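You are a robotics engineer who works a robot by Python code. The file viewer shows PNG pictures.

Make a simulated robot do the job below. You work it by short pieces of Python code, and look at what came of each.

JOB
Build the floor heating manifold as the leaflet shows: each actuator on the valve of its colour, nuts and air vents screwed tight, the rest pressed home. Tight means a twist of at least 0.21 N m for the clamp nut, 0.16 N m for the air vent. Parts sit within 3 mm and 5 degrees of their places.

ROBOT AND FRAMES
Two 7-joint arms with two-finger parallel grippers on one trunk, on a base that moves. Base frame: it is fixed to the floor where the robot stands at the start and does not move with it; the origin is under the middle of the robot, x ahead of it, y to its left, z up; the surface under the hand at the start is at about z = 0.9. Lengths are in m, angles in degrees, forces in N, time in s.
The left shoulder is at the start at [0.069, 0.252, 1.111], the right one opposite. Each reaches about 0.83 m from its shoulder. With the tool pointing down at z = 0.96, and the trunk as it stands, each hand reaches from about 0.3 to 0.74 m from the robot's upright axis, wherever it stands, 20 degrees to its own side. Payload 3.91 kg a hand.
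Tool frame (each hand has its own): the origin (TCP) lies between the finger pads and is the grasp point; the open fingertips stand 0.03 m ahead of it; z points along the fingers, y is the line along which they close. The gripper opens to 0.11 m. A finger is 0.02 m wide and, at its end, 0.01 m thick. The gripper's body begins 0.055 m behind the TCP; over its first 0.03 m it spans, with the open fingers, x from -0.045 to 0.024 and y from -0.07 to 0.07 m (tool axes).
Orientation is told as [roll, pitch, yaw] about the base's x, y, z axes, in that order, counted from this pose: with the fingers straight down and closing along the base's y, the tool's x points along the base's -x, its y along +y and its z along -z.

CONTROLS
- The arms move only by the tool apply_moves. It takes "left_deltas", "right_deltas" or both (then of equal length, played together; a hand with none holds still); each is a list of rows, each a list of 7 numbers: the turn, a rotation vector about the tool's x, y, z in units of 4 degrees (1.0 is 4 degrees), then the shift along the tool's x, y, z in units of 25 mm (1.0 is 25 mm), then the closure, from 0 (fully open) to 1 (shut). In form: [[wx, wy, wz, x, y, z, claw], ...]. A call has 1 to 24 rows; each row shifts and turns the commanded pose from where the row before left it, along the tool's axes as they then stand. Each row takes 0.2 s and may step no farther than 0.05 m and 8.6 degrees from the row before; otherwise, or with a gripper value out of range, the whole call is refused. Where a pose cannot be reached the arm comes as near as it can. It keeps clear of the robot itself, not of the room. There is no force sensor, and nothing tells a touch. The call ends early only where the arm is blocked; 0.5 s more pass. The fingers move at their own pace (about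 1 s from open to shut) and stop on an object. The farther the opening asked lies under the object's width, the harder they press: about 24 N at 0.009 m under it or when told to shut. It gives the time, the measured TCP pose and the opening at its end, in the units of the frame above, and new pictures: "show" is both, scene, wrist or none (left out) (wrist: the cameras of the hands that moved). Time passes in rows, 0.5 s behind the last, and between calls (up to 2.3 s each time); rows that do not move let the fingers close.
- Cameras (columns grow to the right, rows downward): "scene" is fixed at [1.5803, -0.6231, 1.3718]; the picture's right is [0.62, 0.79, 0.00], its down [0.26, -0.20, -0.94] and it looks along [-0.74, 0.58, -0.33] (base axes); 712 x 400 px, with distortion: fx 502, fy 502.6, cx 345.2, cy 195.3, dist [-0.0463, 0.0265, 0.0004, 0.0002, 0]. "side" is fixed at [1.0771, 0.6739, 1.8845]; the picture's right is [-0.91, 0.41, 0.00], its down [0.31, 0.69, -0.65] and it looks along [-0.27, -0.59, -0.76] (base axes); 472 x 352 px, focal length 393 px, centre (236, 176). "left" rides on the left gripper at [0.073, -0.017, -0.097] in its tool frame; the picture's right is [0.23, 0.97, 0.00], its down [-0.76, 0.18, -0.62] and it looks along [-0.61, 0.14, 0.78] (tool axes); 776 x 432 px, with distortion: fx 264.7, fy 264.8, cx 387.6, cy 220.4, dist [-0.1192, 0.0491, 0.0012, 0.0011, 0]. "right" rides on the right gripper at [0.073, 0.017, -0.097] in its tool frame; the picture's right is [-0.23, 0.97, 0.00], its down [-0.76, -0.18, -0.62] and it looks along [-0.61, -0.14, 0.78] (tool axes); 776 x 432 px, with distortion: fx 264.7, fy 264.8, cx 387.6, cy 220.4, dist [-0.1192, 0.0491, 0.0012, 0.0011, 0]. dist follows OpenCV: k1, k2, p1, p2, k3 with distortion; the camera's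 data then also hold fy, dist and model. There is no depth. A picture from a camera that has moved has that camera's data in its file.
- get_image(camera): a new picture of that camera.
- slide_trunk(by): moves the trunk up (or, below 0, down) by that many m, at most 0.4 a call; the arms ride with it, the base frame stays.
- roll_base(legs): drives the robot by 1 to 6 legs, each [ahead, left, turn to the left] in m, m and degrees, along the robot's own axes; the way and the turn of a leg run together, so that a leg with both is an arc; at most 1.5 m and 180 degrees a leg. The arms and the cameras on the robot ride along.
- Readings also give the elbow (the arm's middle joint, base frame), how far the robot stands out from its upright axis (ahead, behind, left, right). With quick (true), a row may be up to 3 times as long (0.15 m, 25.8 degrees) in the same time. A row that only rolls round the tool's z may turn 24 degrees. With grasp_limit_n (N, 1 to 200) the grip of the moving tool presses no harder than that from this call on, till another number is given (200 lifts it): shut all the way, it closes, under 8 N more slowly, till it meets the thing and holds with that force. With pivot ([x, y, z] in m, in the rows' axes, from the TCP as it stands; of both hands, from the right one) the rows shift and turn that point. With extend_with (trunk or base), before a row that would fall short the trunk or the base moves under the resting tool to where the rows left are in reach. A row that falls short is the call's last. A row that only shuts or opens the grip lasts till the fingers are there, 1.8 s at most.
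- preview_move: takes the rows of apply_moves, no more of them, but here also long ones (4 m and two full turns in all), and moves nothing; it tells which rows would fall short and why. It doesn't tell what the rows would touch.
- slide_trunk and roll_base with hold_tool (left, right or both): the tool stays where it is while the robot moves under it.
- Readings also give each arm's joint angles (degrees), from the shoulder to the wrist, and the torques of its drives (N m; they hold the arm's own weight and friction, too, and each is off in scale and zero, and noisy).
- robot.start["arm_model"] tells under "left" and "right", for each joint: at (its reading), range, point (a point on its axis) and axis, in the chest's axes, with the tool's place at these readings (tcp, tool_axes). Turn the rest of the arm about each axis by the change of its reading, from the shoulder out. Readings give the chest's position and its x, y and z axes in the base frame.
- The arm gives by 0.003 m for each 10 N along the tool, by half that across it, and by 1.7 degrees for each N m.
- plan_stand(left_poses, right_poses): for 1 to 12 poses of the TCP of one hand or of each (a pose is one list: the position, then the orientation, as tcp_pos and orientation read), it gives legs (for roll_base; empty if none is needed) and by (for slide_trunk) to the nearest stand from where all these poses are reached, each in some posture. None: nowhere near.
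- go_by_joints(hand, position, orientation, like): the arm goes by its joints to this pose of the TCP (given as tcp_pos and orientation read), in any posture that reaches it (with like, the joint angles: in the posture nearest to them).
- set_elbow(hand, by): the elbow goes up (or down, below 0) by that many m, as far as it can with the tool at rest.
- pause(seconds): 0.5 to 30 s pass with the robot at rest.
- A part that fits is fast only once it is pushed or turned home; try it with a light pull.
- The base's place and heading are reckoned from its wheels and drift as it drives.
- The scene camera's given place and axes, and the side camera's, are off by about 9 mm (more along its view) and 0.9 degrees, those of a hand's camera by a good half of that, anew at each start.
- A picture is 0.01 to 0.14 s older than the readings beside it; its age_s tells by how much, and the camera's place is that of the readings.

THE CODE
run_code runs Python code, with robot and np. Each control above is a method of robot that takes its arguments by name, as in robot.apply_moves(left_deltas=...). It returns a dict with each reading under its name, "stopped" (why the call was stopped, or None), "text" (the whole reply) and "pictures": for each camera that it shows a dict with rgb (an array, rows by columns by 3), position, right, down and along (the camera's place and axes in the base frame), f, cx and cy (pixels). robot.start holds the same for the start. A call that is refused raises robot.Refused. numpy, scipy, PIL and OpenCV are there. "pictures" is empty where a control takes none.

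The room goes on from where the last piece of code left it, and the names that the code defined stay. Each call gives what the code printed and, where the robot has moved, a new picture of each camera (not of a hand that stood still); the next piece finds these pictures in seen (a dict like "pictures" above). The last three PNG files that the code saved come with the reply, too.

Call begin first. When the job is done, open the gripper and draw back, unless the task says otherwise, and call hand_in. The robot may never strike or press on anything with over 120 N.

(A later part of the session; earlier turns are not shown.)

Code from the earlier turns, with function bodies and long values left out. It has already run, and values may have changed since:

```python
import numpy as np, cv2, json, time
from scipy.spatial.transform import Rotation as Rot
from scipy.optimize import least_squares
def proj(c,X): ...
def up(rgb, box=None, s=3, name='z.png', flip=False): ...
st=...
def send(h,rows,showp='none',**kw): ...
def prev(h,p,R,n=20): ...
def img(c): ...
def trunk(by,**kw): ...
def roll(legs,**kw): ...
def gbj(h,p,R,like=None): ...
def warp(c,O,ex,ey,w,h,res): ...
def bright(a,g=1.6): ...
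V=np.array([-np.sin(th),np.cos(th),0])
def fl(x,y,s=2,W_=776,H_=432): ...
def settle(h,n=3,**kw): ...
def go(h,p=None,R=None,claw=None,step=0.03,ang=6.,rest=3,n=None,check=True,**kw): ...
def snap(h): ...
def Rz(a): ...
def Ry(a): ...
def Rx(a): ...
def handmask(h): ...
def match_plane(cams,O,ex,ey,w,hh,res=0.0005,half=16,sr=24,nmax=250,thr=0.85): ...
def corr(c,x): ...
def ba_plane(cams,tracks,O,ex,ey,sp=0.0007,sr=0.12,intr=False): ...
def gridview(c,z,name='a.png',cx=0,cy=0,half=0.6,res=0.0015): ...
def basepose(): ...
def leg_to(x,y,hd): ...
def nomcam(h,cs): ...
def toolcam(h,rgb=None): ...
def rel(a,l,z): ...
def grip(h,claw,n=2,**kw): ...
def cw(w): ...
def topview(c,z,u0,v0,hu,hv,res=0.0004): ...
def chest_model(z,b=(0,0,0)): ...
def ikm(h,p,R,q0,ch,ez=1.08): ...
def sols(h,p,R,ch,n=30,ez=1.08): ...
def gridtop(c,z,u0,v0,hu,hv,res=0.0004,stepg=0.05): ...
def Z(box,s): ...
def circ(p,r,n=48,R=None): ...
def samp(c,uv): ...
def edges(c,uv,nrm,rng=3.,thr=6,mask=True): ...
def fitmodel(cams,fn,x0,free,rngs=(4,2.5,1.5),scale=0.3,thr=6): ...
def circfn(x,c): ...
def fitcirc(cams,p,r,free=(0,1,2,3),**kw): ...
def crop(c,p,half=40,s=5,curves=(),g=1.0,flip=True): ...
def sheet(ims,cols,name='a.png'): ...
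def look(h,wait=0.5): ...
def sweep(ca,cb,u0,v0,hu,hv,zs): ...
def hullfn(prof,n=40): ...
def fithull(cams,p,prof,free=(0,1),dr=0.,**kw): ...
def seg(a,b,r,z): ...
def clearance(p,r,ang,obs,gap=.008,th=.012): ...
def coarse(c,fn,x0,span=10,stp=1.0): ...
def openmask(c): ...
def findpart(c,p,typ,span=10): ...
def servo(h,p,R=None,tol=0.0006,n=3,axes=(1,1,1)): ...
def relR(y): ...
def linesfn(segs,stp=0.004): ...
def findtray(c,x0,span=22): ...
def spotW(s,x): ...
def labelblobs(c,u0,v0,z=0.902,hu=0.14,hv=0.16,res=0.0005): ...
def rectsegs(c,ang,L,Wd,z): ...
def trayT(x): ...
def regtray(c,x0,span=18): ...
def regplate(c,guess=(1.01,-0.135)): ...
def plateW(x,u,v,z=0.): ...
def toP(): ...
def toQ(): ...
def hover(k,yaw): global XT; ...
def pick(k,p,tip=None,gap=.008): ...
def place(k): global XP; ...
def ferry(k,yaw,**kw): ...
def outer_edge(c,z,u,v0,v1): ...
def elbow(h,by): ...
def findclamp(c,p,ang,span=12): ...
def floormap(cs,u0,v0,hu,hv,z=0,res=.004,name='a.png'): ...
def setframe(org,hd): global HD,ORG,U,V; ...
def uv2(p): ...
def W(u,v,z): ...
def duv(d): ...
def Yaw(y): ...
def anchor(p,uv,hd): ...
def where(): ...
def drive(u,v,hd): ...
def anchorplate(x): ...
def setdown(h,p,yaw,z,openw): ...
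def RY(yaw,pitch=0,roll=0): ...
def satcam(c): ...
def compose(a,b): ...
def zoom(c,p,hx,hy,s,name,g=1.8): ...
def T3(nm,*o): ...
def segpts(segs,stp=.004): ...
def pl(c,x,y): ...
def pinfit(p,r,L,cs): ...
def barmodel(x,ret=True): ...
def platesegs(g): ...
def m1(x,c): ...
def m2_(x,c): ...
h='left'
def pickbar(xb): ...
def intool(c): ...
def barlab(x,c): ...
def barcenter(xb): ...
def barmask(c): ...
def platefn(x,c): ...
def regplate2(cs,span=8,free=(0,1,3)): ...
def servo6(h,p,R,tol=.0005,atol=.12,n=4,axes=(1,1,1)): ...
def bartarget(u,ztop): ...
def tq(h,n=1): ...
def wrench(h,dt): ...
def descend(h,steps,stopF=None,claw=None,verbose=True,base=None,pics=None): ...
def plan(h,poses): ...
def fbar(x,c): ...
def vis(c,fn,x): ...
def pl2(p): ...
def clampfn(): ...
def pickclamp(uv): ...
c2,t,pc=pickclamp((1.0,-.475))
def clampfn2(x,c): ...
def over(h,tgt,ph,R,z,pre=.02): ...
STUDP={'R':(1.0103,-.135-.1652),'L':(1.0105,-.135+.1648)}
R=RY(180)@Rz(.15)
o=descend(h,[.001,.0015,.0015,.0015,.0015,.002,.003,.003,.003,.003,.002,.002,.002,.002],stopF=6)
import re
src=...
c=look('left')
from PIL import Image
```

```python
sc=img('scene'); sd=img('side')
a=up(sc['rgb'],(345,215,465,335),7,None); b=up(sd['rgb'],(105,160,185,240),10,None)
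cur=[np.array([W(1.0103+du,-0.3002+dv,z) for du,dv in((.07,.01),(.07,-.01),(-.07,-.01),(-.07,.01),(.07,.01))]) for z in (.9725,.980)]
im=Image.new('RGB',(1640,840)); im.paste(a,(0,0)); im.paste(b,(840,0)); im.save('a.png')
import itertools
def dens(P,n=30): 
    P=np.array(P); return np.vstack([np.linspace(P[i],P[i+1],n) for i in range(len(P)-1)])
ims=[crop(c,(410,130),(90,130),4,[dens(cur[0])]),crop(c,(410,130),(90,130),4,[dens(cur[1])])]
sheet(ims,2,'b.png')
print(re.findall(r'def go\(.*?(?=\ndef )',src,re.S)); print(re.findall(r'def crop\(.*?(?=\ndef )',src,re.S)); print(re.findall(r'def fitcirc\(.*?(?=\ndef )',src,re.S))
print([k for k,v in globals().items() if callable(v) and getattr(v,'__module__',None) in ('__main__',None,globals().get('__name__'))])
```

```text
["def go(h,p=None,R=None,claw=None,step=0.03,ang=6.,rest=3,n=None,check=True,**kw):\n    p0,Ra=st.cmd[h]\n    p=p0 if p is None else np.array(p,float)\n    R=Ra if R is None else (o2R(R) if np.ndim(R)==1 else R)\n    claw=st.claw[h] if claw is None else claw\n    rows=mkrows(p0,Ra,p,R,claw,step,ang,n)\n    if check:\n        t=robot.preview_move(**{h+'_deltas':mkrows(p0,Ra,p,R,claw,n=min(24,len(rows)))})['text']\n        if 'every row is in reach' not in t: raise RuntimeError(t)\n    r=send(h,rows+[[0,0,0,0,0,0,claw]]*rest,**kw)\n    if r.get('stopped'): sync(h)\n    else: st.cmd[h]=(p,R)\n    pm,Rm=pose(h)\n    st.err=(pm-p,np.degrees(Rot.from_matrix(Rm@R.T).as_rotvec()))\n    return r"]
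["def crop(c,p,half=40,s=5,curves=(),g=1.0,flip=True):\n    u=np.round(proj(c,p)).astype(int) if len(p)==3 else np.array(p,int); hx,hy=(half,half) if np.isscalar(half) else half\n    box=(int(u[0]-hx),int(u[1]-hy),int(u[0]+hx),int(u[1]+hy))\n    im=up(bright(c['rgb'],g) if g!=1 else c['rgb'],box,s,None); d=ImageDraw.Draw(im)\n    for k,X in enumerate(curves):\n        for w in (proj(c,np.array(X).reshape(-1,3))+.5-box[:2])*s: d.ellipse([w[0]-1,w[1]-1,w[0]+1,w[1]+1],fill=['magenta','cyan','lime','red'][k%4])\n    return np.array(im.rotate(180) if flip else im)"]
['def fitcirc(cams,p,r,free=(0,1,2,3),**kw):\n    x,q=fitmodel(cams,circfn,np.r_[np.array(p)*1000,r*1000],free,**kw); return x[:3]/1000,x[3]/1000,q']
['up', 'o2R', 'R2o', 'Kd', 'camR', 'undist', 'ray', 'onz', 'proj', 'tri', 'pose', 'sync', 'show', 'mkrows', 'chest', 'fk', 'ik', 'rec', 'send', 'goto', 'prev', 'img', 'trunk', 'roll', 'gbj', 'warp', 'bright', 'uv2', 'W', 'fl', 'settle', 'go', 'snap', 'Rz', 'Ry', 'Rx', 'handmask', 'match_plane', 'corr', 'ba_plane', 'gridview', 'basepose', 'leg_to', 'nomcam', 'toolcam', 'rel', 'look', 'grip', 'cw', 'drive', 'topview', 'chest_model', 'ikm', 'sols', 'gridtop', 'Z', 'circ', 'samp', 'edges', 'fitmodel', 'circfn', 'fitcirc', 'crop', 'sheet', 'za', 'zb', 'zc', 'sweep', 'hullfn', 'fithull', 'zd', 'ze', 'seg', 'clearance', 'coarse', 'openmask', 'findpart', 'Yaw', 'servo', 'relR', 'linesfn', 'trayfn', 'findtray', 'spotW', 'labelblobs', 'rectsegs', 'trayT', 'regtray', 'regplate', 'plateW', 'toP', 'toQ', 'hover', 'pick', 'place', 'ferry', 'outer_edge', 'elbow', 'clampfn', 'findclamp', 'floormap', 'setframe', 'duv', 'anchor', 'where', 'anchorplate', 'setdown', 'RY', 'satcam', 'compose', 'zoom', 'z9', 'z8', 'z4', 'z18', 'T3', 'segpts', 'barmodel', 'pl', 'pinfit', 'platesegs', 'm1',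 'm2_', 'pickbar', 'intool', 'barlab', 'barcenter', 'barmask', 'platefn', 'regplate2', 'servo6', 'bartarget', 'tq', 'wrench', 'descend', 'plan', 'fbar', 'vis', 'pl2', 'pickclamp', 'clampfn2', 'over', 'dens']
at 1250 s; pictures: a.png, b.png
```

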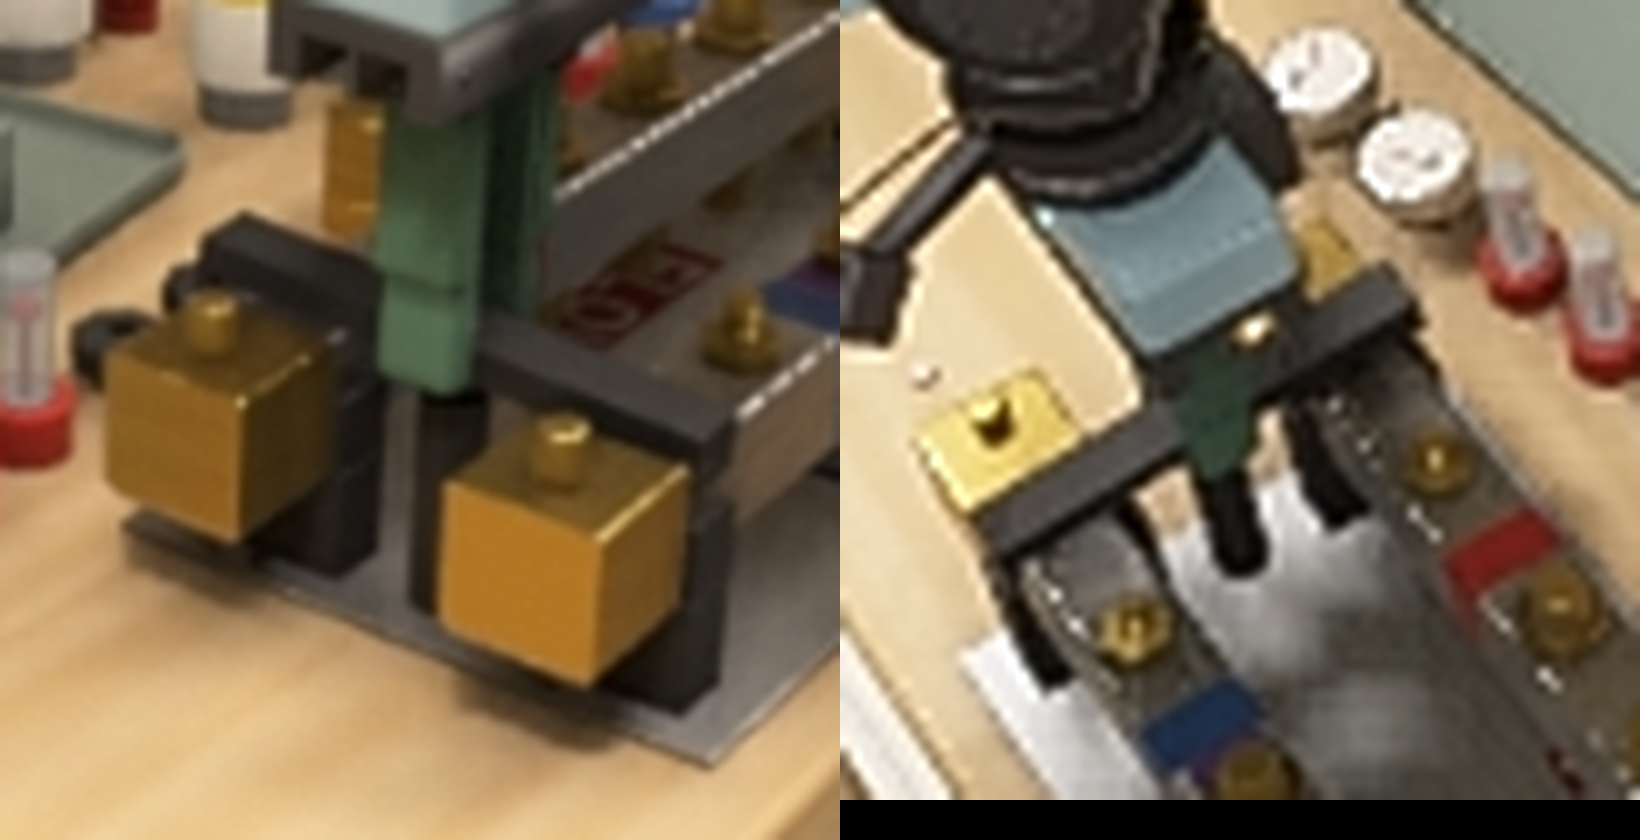

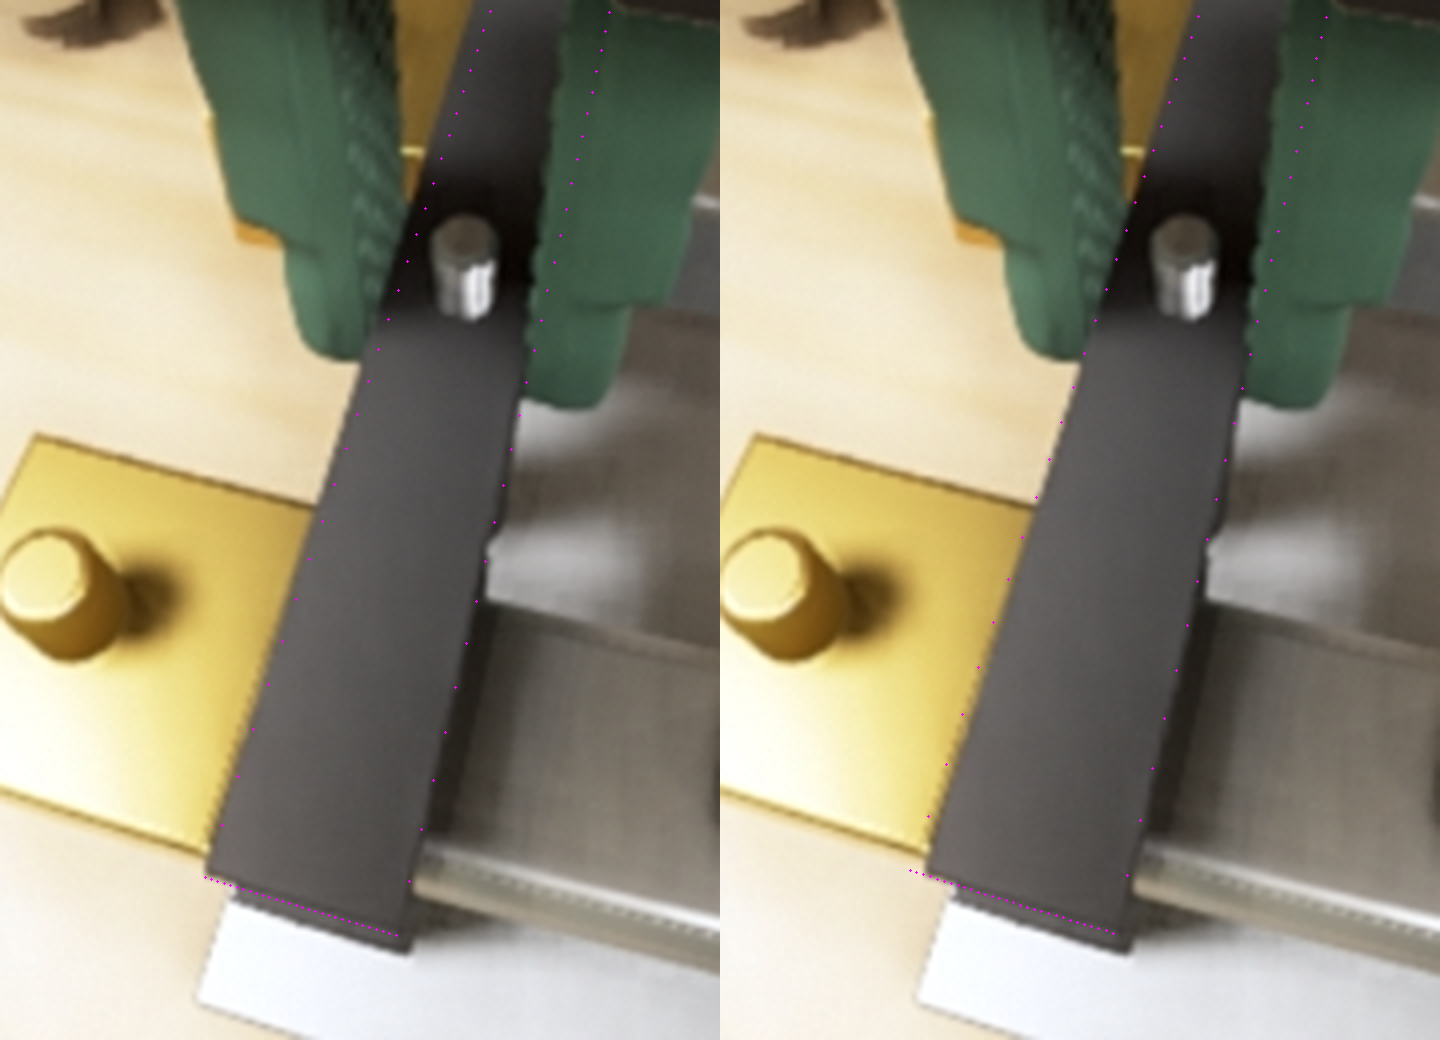

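```python
def pnpfix(cam,X,uv):
    def f(x): return np.r_[(proj(corr(cam,np.r_[x[:3]/1000,np.radians(x[3:])]),X)-uv).ravel()/.5,x[:3]/9,x[3:]/.9]
    s=least_squares(f,np.zeros(6)); return corr(cam,np.r_[s.x[:3]/1000,np.radians(s.x[3:])]),s
zs=Z((345,215,465,335),7); zsd=Z((105,160,185,240),10)
X=np.array([W(.9618,-.135-.196,.985),W(1.0582,-.135-.196,.985),W(1.0582,-.135-.1125,.983)])
sc2,s=pnpfix(sc,X,np.array([zs(212,302),zs(560,432),zs(748,297)])); print(s.x,s.fun[:6]/2)
X2=np.array([W(1.0582,-.135-.196,.985),W(1.0582,-.135-.1125,.983),W(.9618,-.135-.1125,.983)])
sd2,s=pnpfix(sd,X2,np.array([zsd(990-840,410),zsd(1130-840,620),zsd(1437-840,450)])); print(s.x,s.fun[:6]/2)
def clampbox(z,tilt=0,du0=0,dv0=0):
    f=lambda du,dv,dz: W(1.0103+du0+du*np.cos(tilt)+dz*np.sin(tilt),-0.3002+dv0+dv,z-du*np.sin(tilt)+dz*np.cos(tilt))
    top=[f(a,b,0) for a,b in((.07,.01),(.07,-.01),(-.07,-.01),(-.07,.01),(.07,.01))]
    side=lambda dv:[f(a,dv,b) for a,b in((.07,0),(.07,-.015),(.065,-.015),(.065,-.006),(-.065,-.006),(-.065,-.015),(-.07,-.015),(-.07,0))]
    return dens(top),dens(side(-.01),10),dens(side(.01),10)
ims=[]
for z,t in((.9725,0),(.978,np.radians(4))):
    cb=clampbox(z,t)
    ims+=[crop(sc2,(405,262),(45,35),9,cb[:2],flip=False,g=1.3),crop(sd2,(145,200),(36,28),11.25,[cb[0],cb[2]],flip=False,g=1.3)]
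sheet(ims,2,'a.png')
```

```text
[ 65.8546   7.3969 -21.784   -2.1579   1.1355  -2.9675] [-1.18   -0.2936  3.7107  0.2538 -2.4881  0.0878]
[-16.6858   5.8413  -4.3081  -1.0535  -3.8976  -3.1439] [-0.2053  1.1841  0.2496 -0.0445 -0.2038 -1.0904]
at 1250 s; pictures: a.png
```

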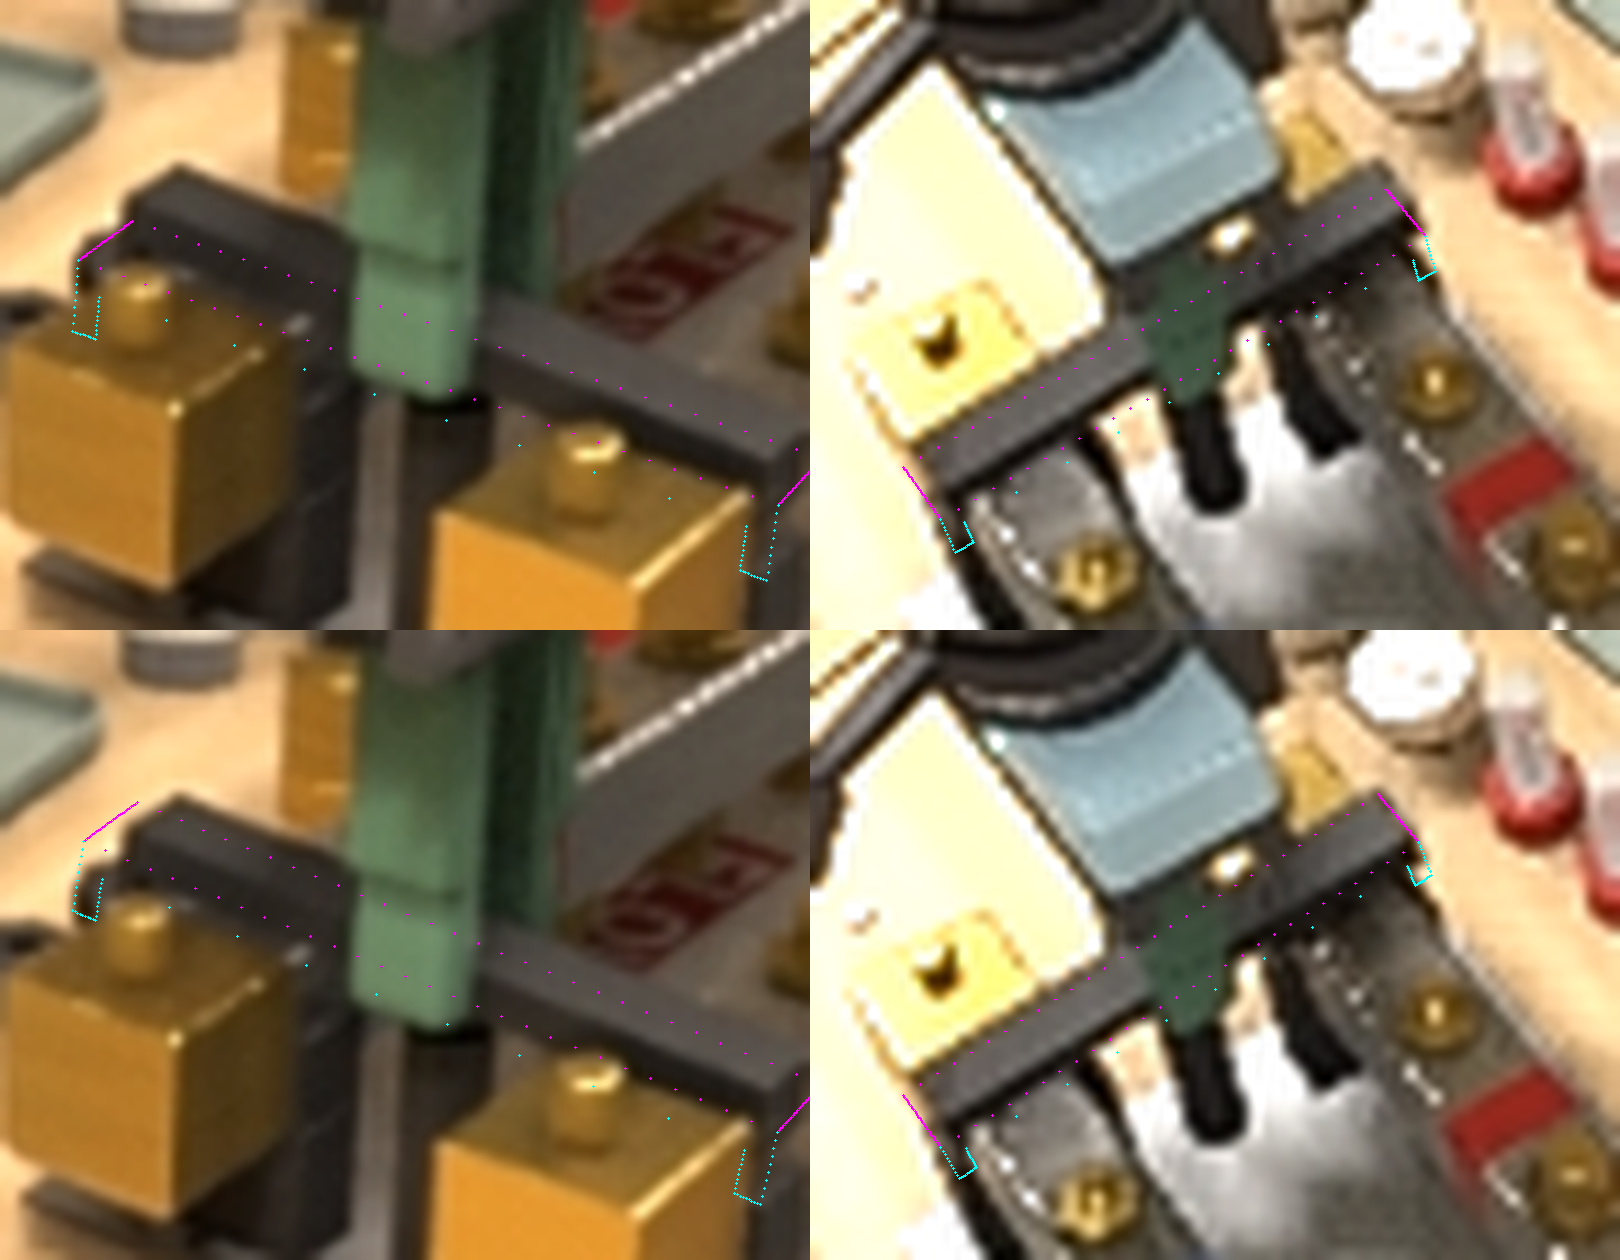

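```python
def cl3(x,c):
    # x: du,dv (mm), z (mm), yaw, tilt
    Rm=Rz(HD+x[3])@Rot.from_euler('y',x[4],degrees=True).as_matrix(); O=W(1.0103+x[0]/1000,-.3002+x[1]/1000,x[2]/1000)
    segs=[((.068,-.01),(.016,-.01)),((-.015,-.01),(-.05,-.01)),((.07,-.008),(.07,.008)),((.068,.01),(.02,.01))]
    Xs=[];Ts=[]
    for a,b in segs:
        n=int(np.hypot(a[0]-b[0],a[1]-b[1])/.001); P=np.linspace([*a,0],[*b,0],n); Xs.append(O+P@Rm.T); Ts.append(np.tile(Rm@(P[1]-P[0])/np.linalg.norm(P[1]-P[0]),(n,1)))
    return np.vstack(Xs),np.vstack(Ts)
c['mask']=np.full((432,776),255,np.uint8)
for z0 in (978,980,982):
    x,q=fitmodel([c],cl3,[0,0,z0,0,4],(0,1,3,4),rngs=(2.5,1.5,1.5),thr=3); print(x,q)
x,q=fitmodel([c],cl3,[0,0,980,0,4],(0,1,2,3,4),rngs=(2.5,1.5,1.5),thr=3); print(x,q)
print('tool rot',np.degrees(Rot.from_matrix(c['tcp'][1]@RY(180).T).as_rotvec()), duv(np.degrees(Rot.from_matrix(c['tcp'][1]@RY(180).T).as_rotvec())))
ps,r,q=fitcirc([c],W(1.0103,-.3002,.99),.004,free=(0,1),rngs=(2,1.5)); print(uv2(ps),q)
sheet([crop(c,(410,140),(70,130),5,[cl3(x,c)[0],circ(ps,.004)],g=1.5)],1,'a.png')
```

```text
[  0.0795  -0.8995 978.       1.36    -1.0704] (147, 0.23)
[  0.0494  -0.4991 980.       0.8701   1.3221] (147, 0.19)
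[  0.134   -0.0903 982.       0.4309   3.3527] (149, 0.18)
[  0.154   -0.0413 982.1961   0.3577   3.6672] (149, 0.18)
tool rot [-0.3167  0.8906  0.3004] [-0.0108  0.9452  0.3004]
[ 1.0099 -0.3005] (47, 0.19)
at 1250 s; pictures: a.png
```

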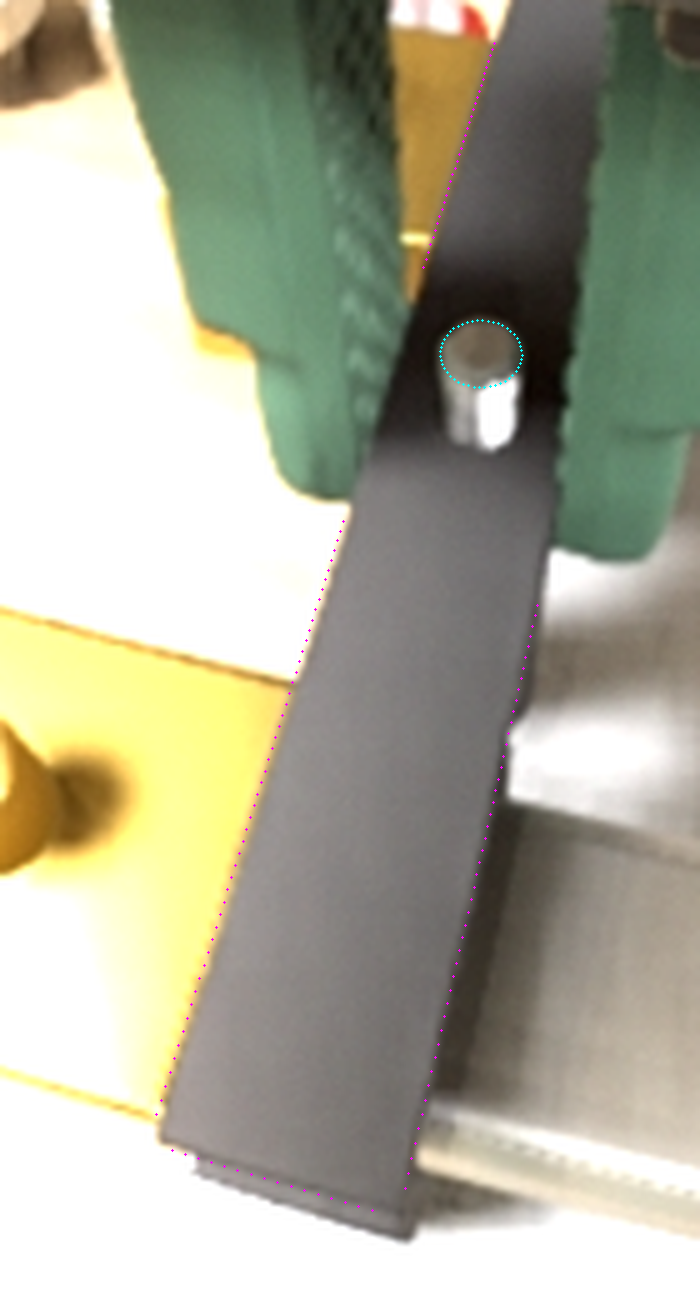

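```python
h='left'
print(duv(st.cmd[h][0]-W(0,0,0)), np.degrees(Rot.from_matrix(st.cmd[h][1]@RY(180).T).as_rotvec()))
go(h,st.cmd[h][0]+[0,0,.005],check=False,step=.003)
go(h,st.cmd[h][0]+V*.0006,Rz(-1.0)@st.cmd[h][1],check=False)
c=look(h); c['mask']=np.full((432,776),255,np.uint8)
print('tool',duv(c['tcp'][0]-W(0,0,0)),duv(np.degrees(Rot.from_matrix(c['tcp'][1]@RY(180).T).as_rotvec())), wrench(h,tq(h)-st.t0))
x,q=fitmodel([c],cl3,[0,0,(c['tcp'][0][2]-.0195)*1000,0,3],(0,1,3,4),rngs=(2.5,1.5,1.5),thr=3); print(x,q)
o=descend(h,[.002]*3,stopF=6,base=st.t0); c=o[-1][0]; c['mask']=np.full((432,776),255,np.uint8)
print('tool',duv(np.degrees(Rot.from_matrix(c['tcp'][1]@RY(180).T).as_rotvec())))
x,q=fitmodel([c],cl3,[0,0,(c['tcp'][0][2]-.0195)*1000,0,3],(0,1,3,4),rngs=(2.5,1.5,1.5),thr=3); print(x,q)
sheet([crop(c,(410,140),(70,130),4,[cl3(x,c)[0]],g=1.5)],1,'a.png')
```

```text
[ 1.0096 -0.2993  0.9974] [-0.0175  0.0948  0.0178]
tool [ 1.0099 -0.3013  1.0018] [ 0.1849  0.2013 -0.6629] [0.3068 0.7407 0.766 ]
[  0.5575  -0.4229 982.2728  -0.5947   3.7856] (147, 0.14)
cmd 1000.4 z 1000.5 uv [  -0.4 -166.2] defl [-0.6 -1.  -0.6] F [0.1 0.2 0.7] t7 -0.22 w 0.0191
cmd 998.4 z 998.2 uv [  -0.1 -165.1] defl [-0.3  0.1 -0.9] F [ 1.2 -0.4  3.8] t7 -0.13 w 0.0191
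cmd 996.4 z 998.3 uv [  -0.4 -165.5] defl [-0.6 -0.3  1.3] F [2.8 0.1 5.4] t7 -0.21 w 0.0191
tool [ 0.1667 -0.3868 -0.7348]
[  1.0355   0.2989 978.8338  -0.6204   2.4816] (151, 0.19)
at 1255 s; pictures: scene, side, a.png
```

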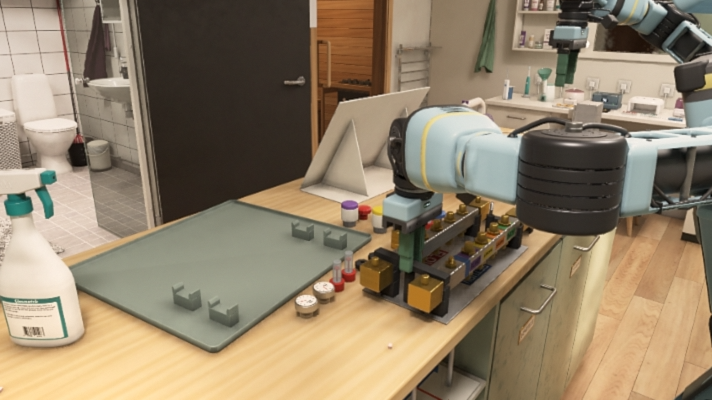

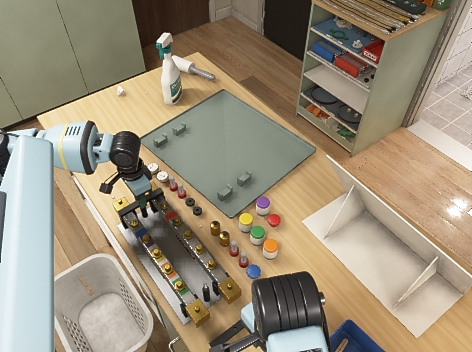

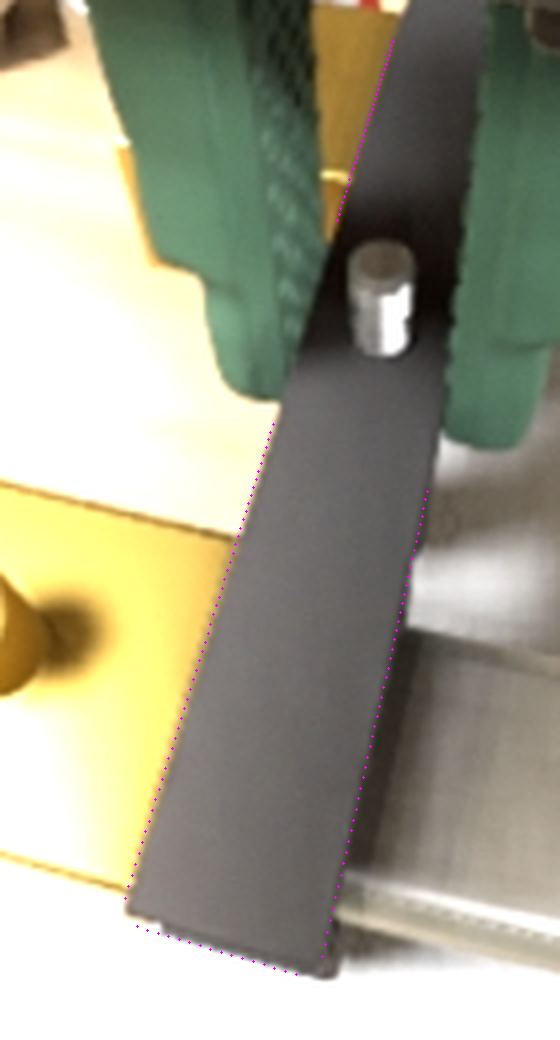

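```python
def turnabout(h,piv,Rw,shift=(0,0,0),**kw):
    p,R=st.cmd[h]; return go(h,piv+Rw@(p-piv)+np.array(shift),Rw@R,check=False,**kw)
go(h,st.cmd[h][0]+[0,0,.002],check=False,rest=0)
turnabout(h,W(1.0103,-.3002,.976),Rot.from_rotvec(V*np.radians(-3.3)).as_matrix(),ang=1.)
def clfit(c,t=0):
    c['mask']=np.full((432,776),255,np.uint8)
    print('tool',duv(c['tcp'][0]-W(0,0,0)),duv(np.degrees(Rot.from_matrix(c['tcp'][1]@RY(180).T).as_rotvec())))
    x,q=fitmodel([c],cl3,[0,0,(c['tcp'][0][2]-.0195)*1000,0,t],(0,1,3,4),rngs=(2.5,1.5,1.5),thr=3); print(x,q); return x
o=descend(h,[0,.002,.002,.002,.0015,.0015],stopF=7,base=st.t0); c=o[-1][0]; x=clfit(c)
sc=img('scene')
sheet([crop(c,(410,140),(70,130),3,[cl3(x,c)[0]],g=1.5)],1,'a.png'); up(sc['rgb'],(345,215,465,335),7,'b.png')
```

```text
cmd 998.3 z 997.6 uv [  -1.7 -166.1] defl [-0.6 -0.9 -1.4] F [-0.   0.4 -0.2] t7 -0.17 w 0.0191
cmd 996.3 z 996.6 uv [  -1.1 -165.2] defl [-0.  -0.1 -0.4] F [-0.2  0.2  0.2] t7 -0.16 w 0.0191
cmd 994.3 z 995.7 uv [  -1.4 -165.2] defl [-0.3 -0.   0.7] F [-0.7 -0.4  2.2] t7 -0.19 w 0.0191
cmd 992.3 z 995.8 uv [  -1.4 -165.2] defl [-0.3  0.   2.8] F [ 0.1 -0.6  7.6] t7 -0.24 w 0.0191
tool [ 1.0086 -0.3002  0.9958] [ 0.0908 -2.8075 -0.7635]
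[  0.1273   0.6207 976.3245  -0.7313  -0.0926] (147, 0.17)
at 1261 s; pictures: scene, side, a.png, b.png
```

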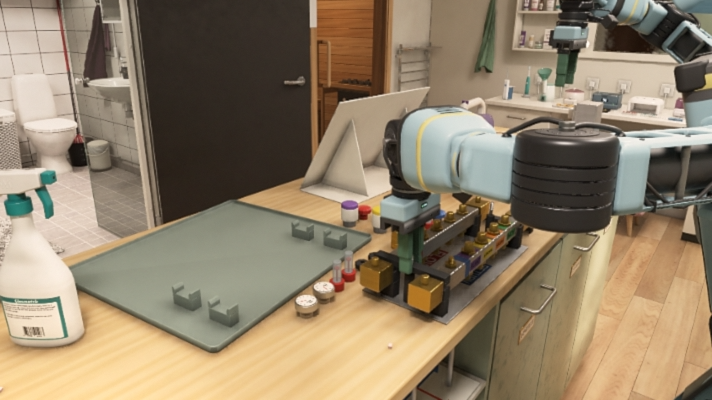

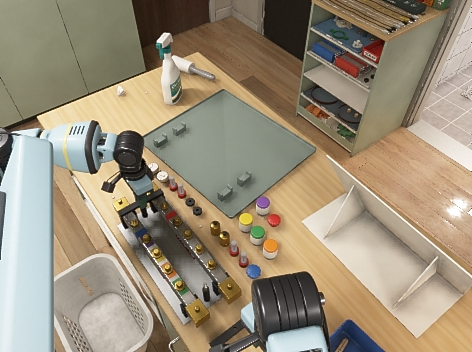

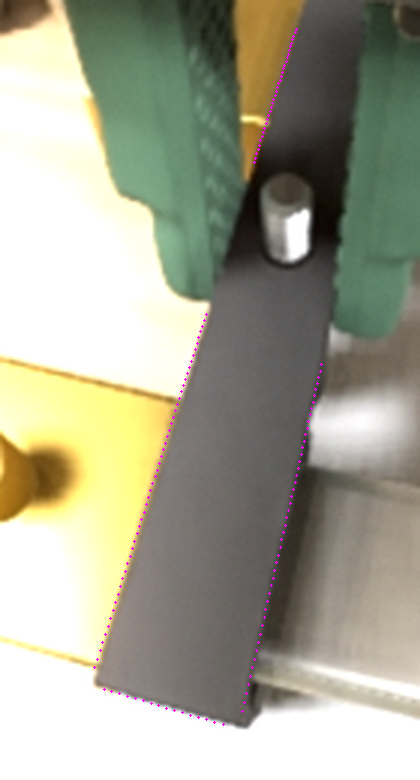

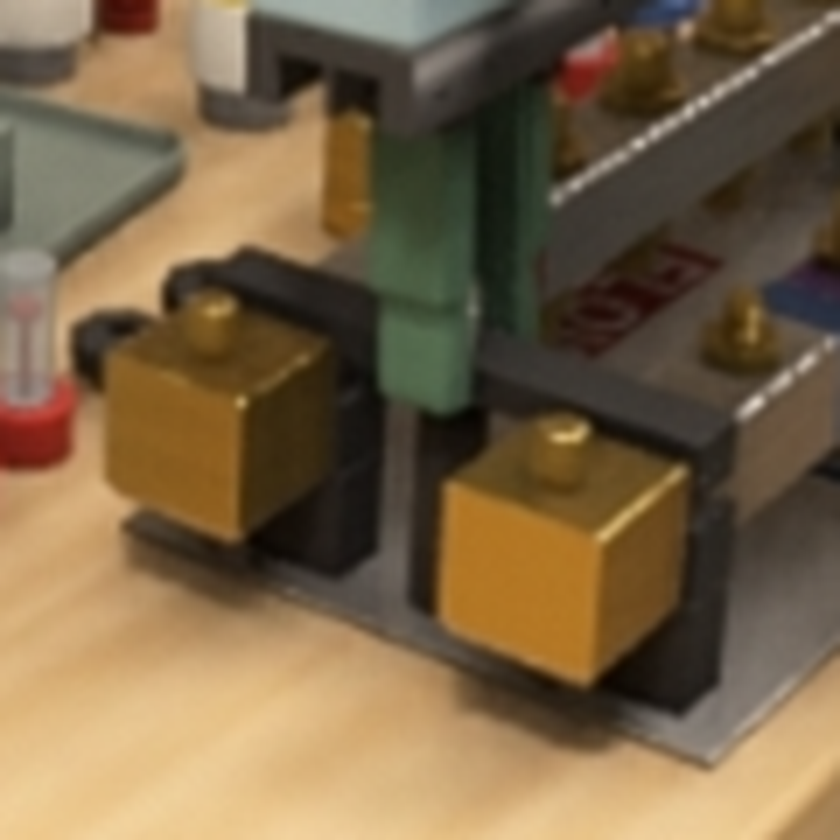

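```python
go(h,st.cmd[h][0]+[0,0,.002],check=False,rest=0)
turnabout(h,W(1.0103,-.3002,.976),Rz(.6),shift=-V*.0003,ang=1.)
o=descend(h,[.002,.0015,.0015],stopF=16,base=st.t0); c=o[-1][0]; x=clfit(c)
go(h,st.cmd[h][0]+[0,0,.005],check=False,rest=0)
grip(h,cw(.034)); go(h,st.cmd[h][0]+[0,0,.04],step=.01,check=False,rest=0)
go(h,W(1.0103,-.3002,1.04),RY(180),claw=cw(.08)); c1=look(h)
go(h,W(.96,-.27,1.05),RY(180)); c2=look(h)
def cl4(x,c,S=(1.0103,-.3002)):
    Rm=Rz(HD+x[3])@Rot.from_euler('y',x[4],degrees=True).as_matrix(); O=W(S[0]+x[0]/1000,S[1]+x[1]/1000,x[2]/1000)
    segs=[((.068,-.01),(-.068,-.01)),((.07,-.008),(.07,.008)),((-.07,-.008),(-.07,.008)),((.068,.01),(-.068,.01))]
    Xs=[];Ts=[]
    for a,b in segs:
        n=int(np.hypot(a[0]-b[0],a[1]-b[1])/.002); P=np.linspace([*a,0],[*b,0],n); Xs.append(O+P@Rm.T); Ts.append(np.tile(Rm@(P[1]-P[0])/np.linalg.norm(P[1]-P[0]),(n,1)))
    return np.vstack(Xs),np.vstack(Ts)
openmask(c1);openmask(c2)
x,q=fitmodel([c1,c2],cl4,[0,0,975,0,0],(0,1,2,3,4),rngs=(2.5,1.5,1.5),thr=3); print(x,q)
sheet([crop(k,(410,150),(130,140),3,[cl4(x,k)[0]],g=1.5) for k in (c1,c2)],2,'a.png')
```

```text
cmd 992.3 z 995.8 uv [  -1.4 -165.5] defl [-0.3  0.   2.8] F [ 0.9 -1.3  9.6] t7 -0.13 w 0.0191
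cmd 990.8 z 996.0 uv [  -1.4 -165.4] defl [-0.3  0.1  4.5] F [ 1.2 -1.3 10.7] t7 -0.11 w 0.0191
cmd 989.3 z 995.6 uv [  -1.2 -165.5] defl [-0.1  0.   5.6] F [-1.2 -1.4 14.9] t7 -0.19 w 0.0191
tool [ 1.0088 -0.3005  0.9956] [ 0.0586 -2.8086 -0.2146]
[  0.6882   0.3126 976.0746  -0.2059   0.5984] (148, 0.15)
[  1.577    0.5827 976.2023  -0.2892   0.7004] (259, 0.26)
at 1270 s; pictures: scene, left, side, a.png
```

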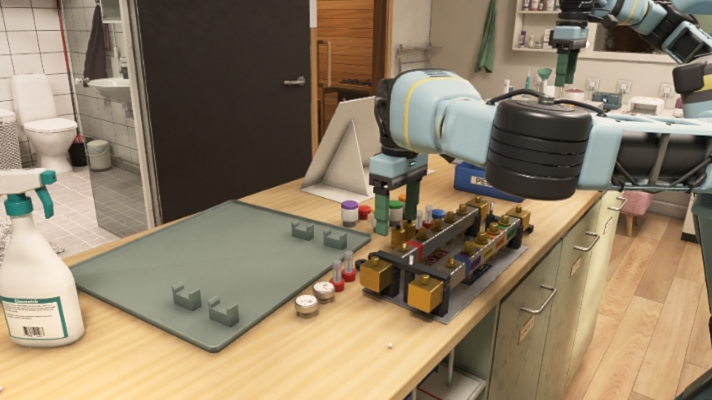

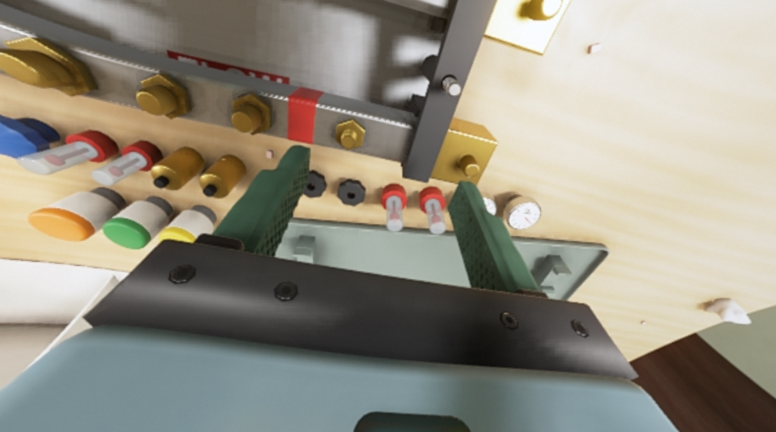

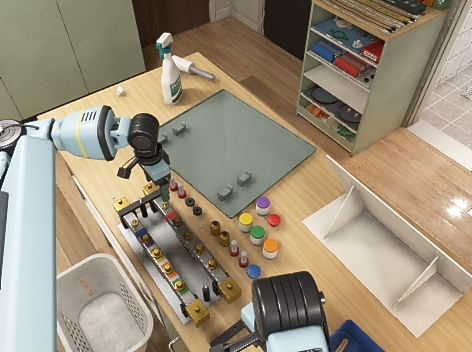

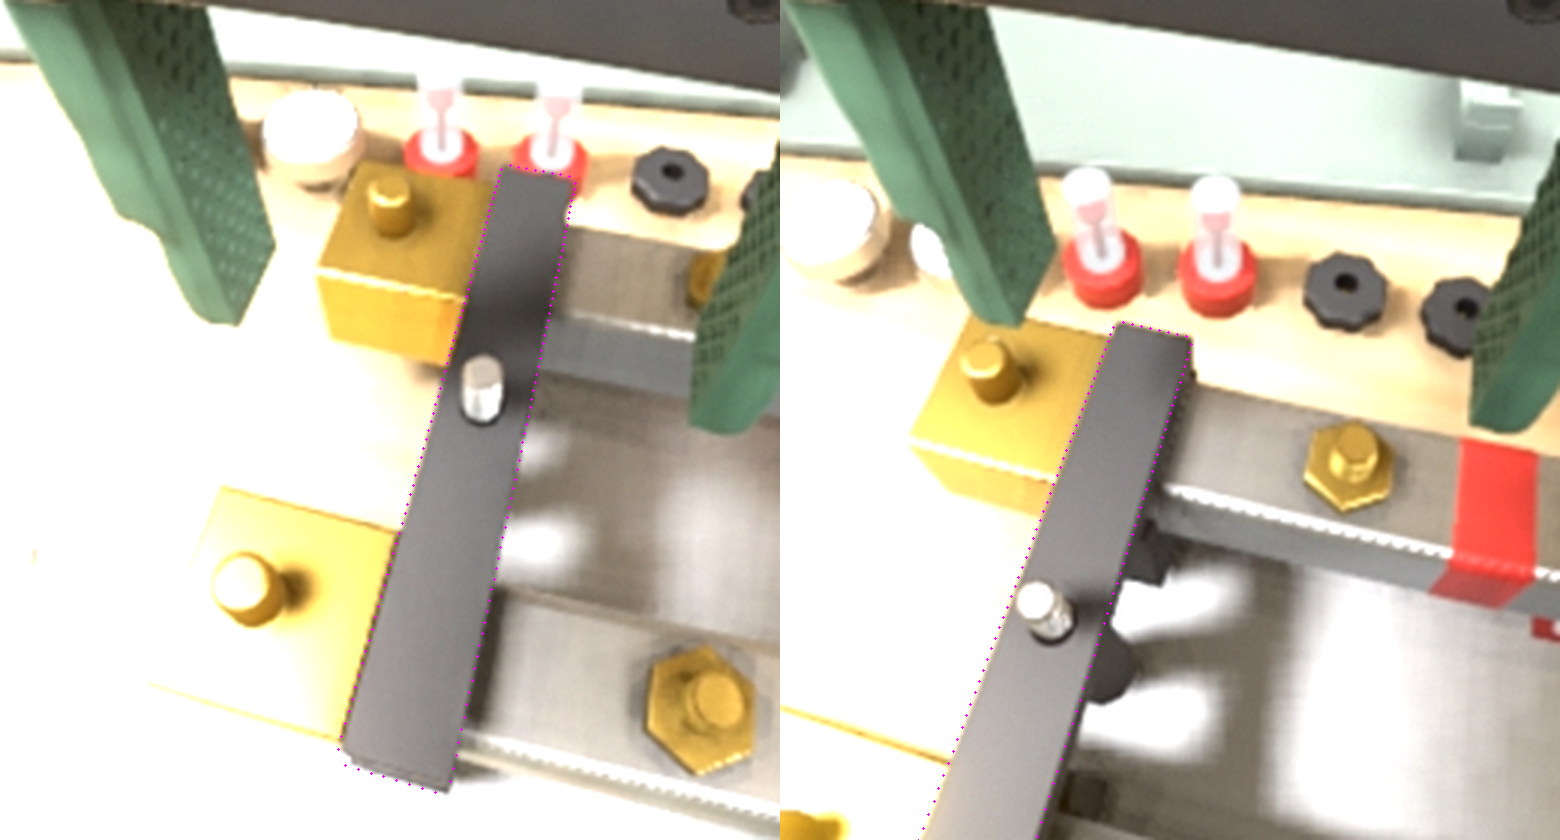

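```python
go(h,W(1.01,-.24,1.06),RY(225),claw=cw(.10),rest=0); go(h,W(1.01,-.21,1.035),RY(270)); c3=look(h); print(c3['q'])
openmask(c3)
x,q=fitmodel([c1,c2,c3],cl4,[0,0,976,0,0],(0,1,2,3,4),rngs=(2.5,1.5,1.5),thr=3); print(x,q)
Image.fromarray(c3['rgb']).resize((1552,864),Image.BICUBIC).rotate(180).save('a.png')
```

```text
[117.8, 57.2, -98.4, 109.0, 94.2, -87.9, 140.7]
[ -0.2656   0.4092 975.3564  -0.1044   0.0101] (352, 0.21)
at 1275 s; pictures: scene, left, side, a.png
```

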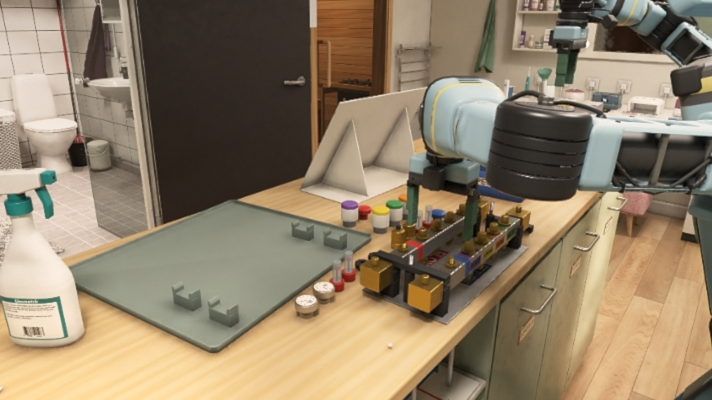

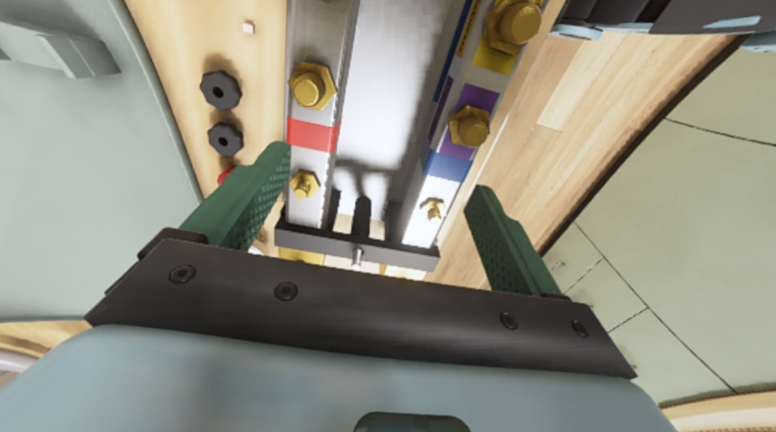

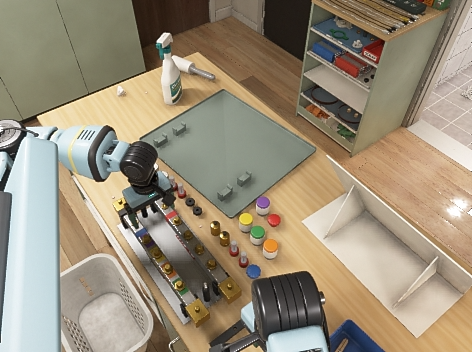

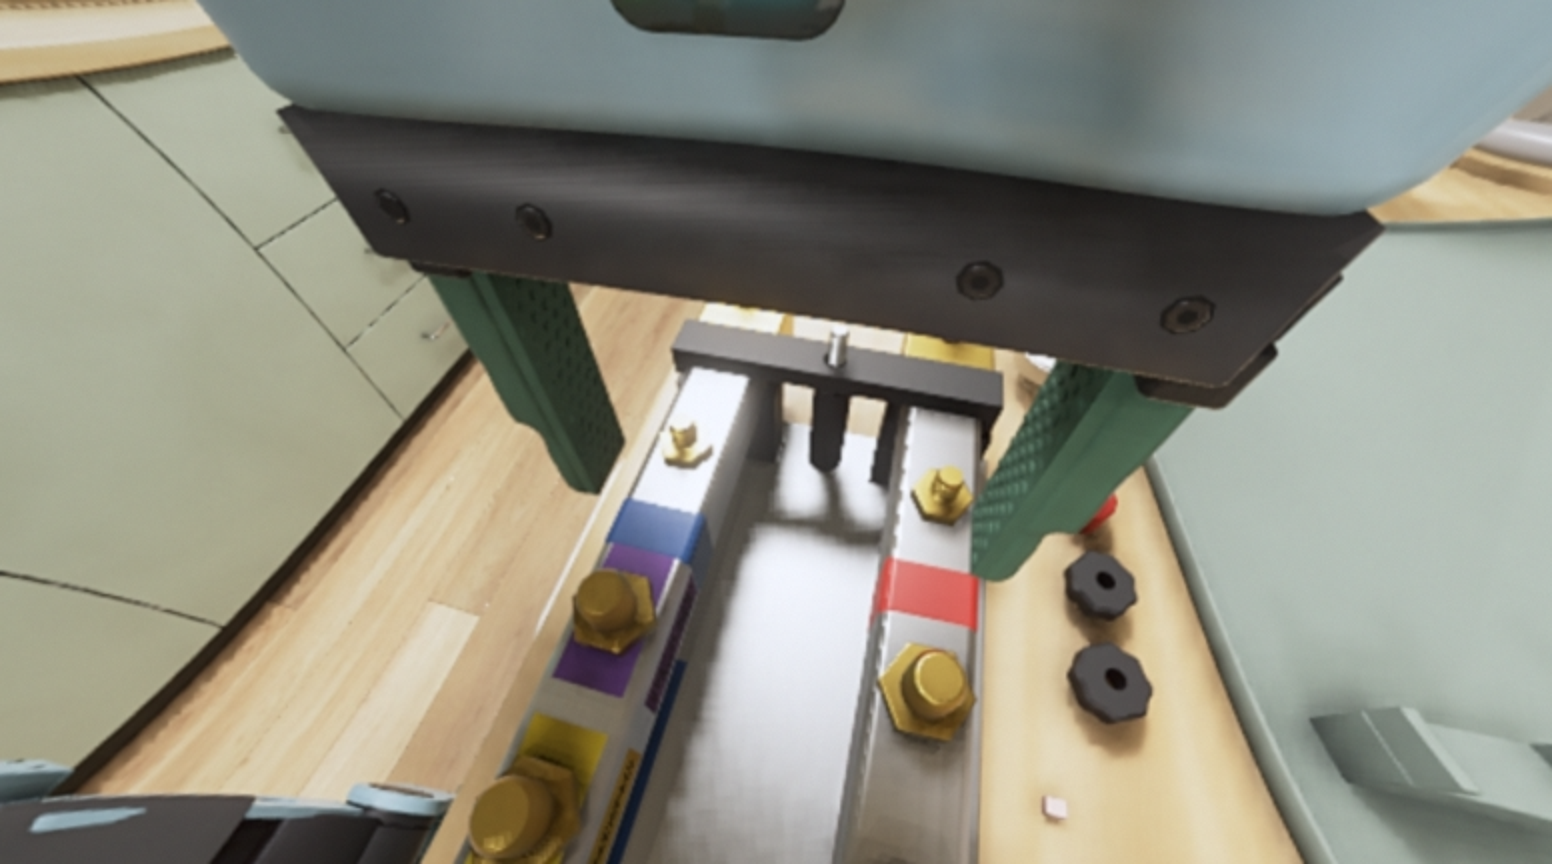

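```python
go(h,W(1.01,-.15,1.09),RY(225),rest=0); go(h,W(1.0,0,1.09),RY(180),rest=0)
cc,t,pc=pickclamp((1.0,.14))
def clhand(x,c):
    Rm=Rz(x[3])@Rot.from_euler('y',x[4],degrees=True).as_matrix(); O=x[:3]/1000
    segs=[((.068,-.01),(.016,-.01)),((-.015,-.01),(-.04,-.01)),((.07,-.008),(.07,.008)),((.068,.01),(.02,.01))]
    Xs=[];Ts=[]
    for a,b in segs:
        n=int(np.hypot(a[0]-b[0],a[1]-b[1])/.001); P=np.linspace([*a,0],[*b,0],n); Xs.append(O+P@Rm.T); Ts.append(np.tile(Rm@(P[1]-P[0])/np.linalg.norm(P[1]-P[0]),(n,1)))
    return np.vstack(Xs),np.vstack(Ts)
x,q=fitmodel([t],clhand,np.r_[pc*1000,0,0],(1,3,4),rngs=(2.5,1.5,1.5),thr=3); print(x,q)
sheet([crop(t,(410,140),(70,130),4,[clhand(x,t)[0],circ(pc,.00435)],g=1.5)],1,'a.png')
```

```text
[ 1.4466 -1.7955  0.    ] -0.0072851814445655805 (92, 0.24) [ 1.5481 -1.7558  0.    ] (32, 0.2)
Traceback (most recent call last):
  File "code104", line 2, in <module>
    cc,t,pc=pickclamp((1.0,.14))
            ~~~~~~~~~^^^^^^^^^^^
  File "code90", line 20, in pickclamp
    x,q,X=findclamp(c,p,HD); ph,r,qh=fitcirc([c],x[:3]/1000,.0043,free=(0,1,3),rngs=(2,1.5)); print(duv(x[:3]/1000-p)*1000,x[3]-HD,q,duv(ph-p)*1000,qh); assert q[1]<.5 and qh[1]<.2
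                                                                                                                                                                ^^^^^^^^^^^^^^^^^^^^
AssertionError
at 1283 s; pictures: scene, left, side
```

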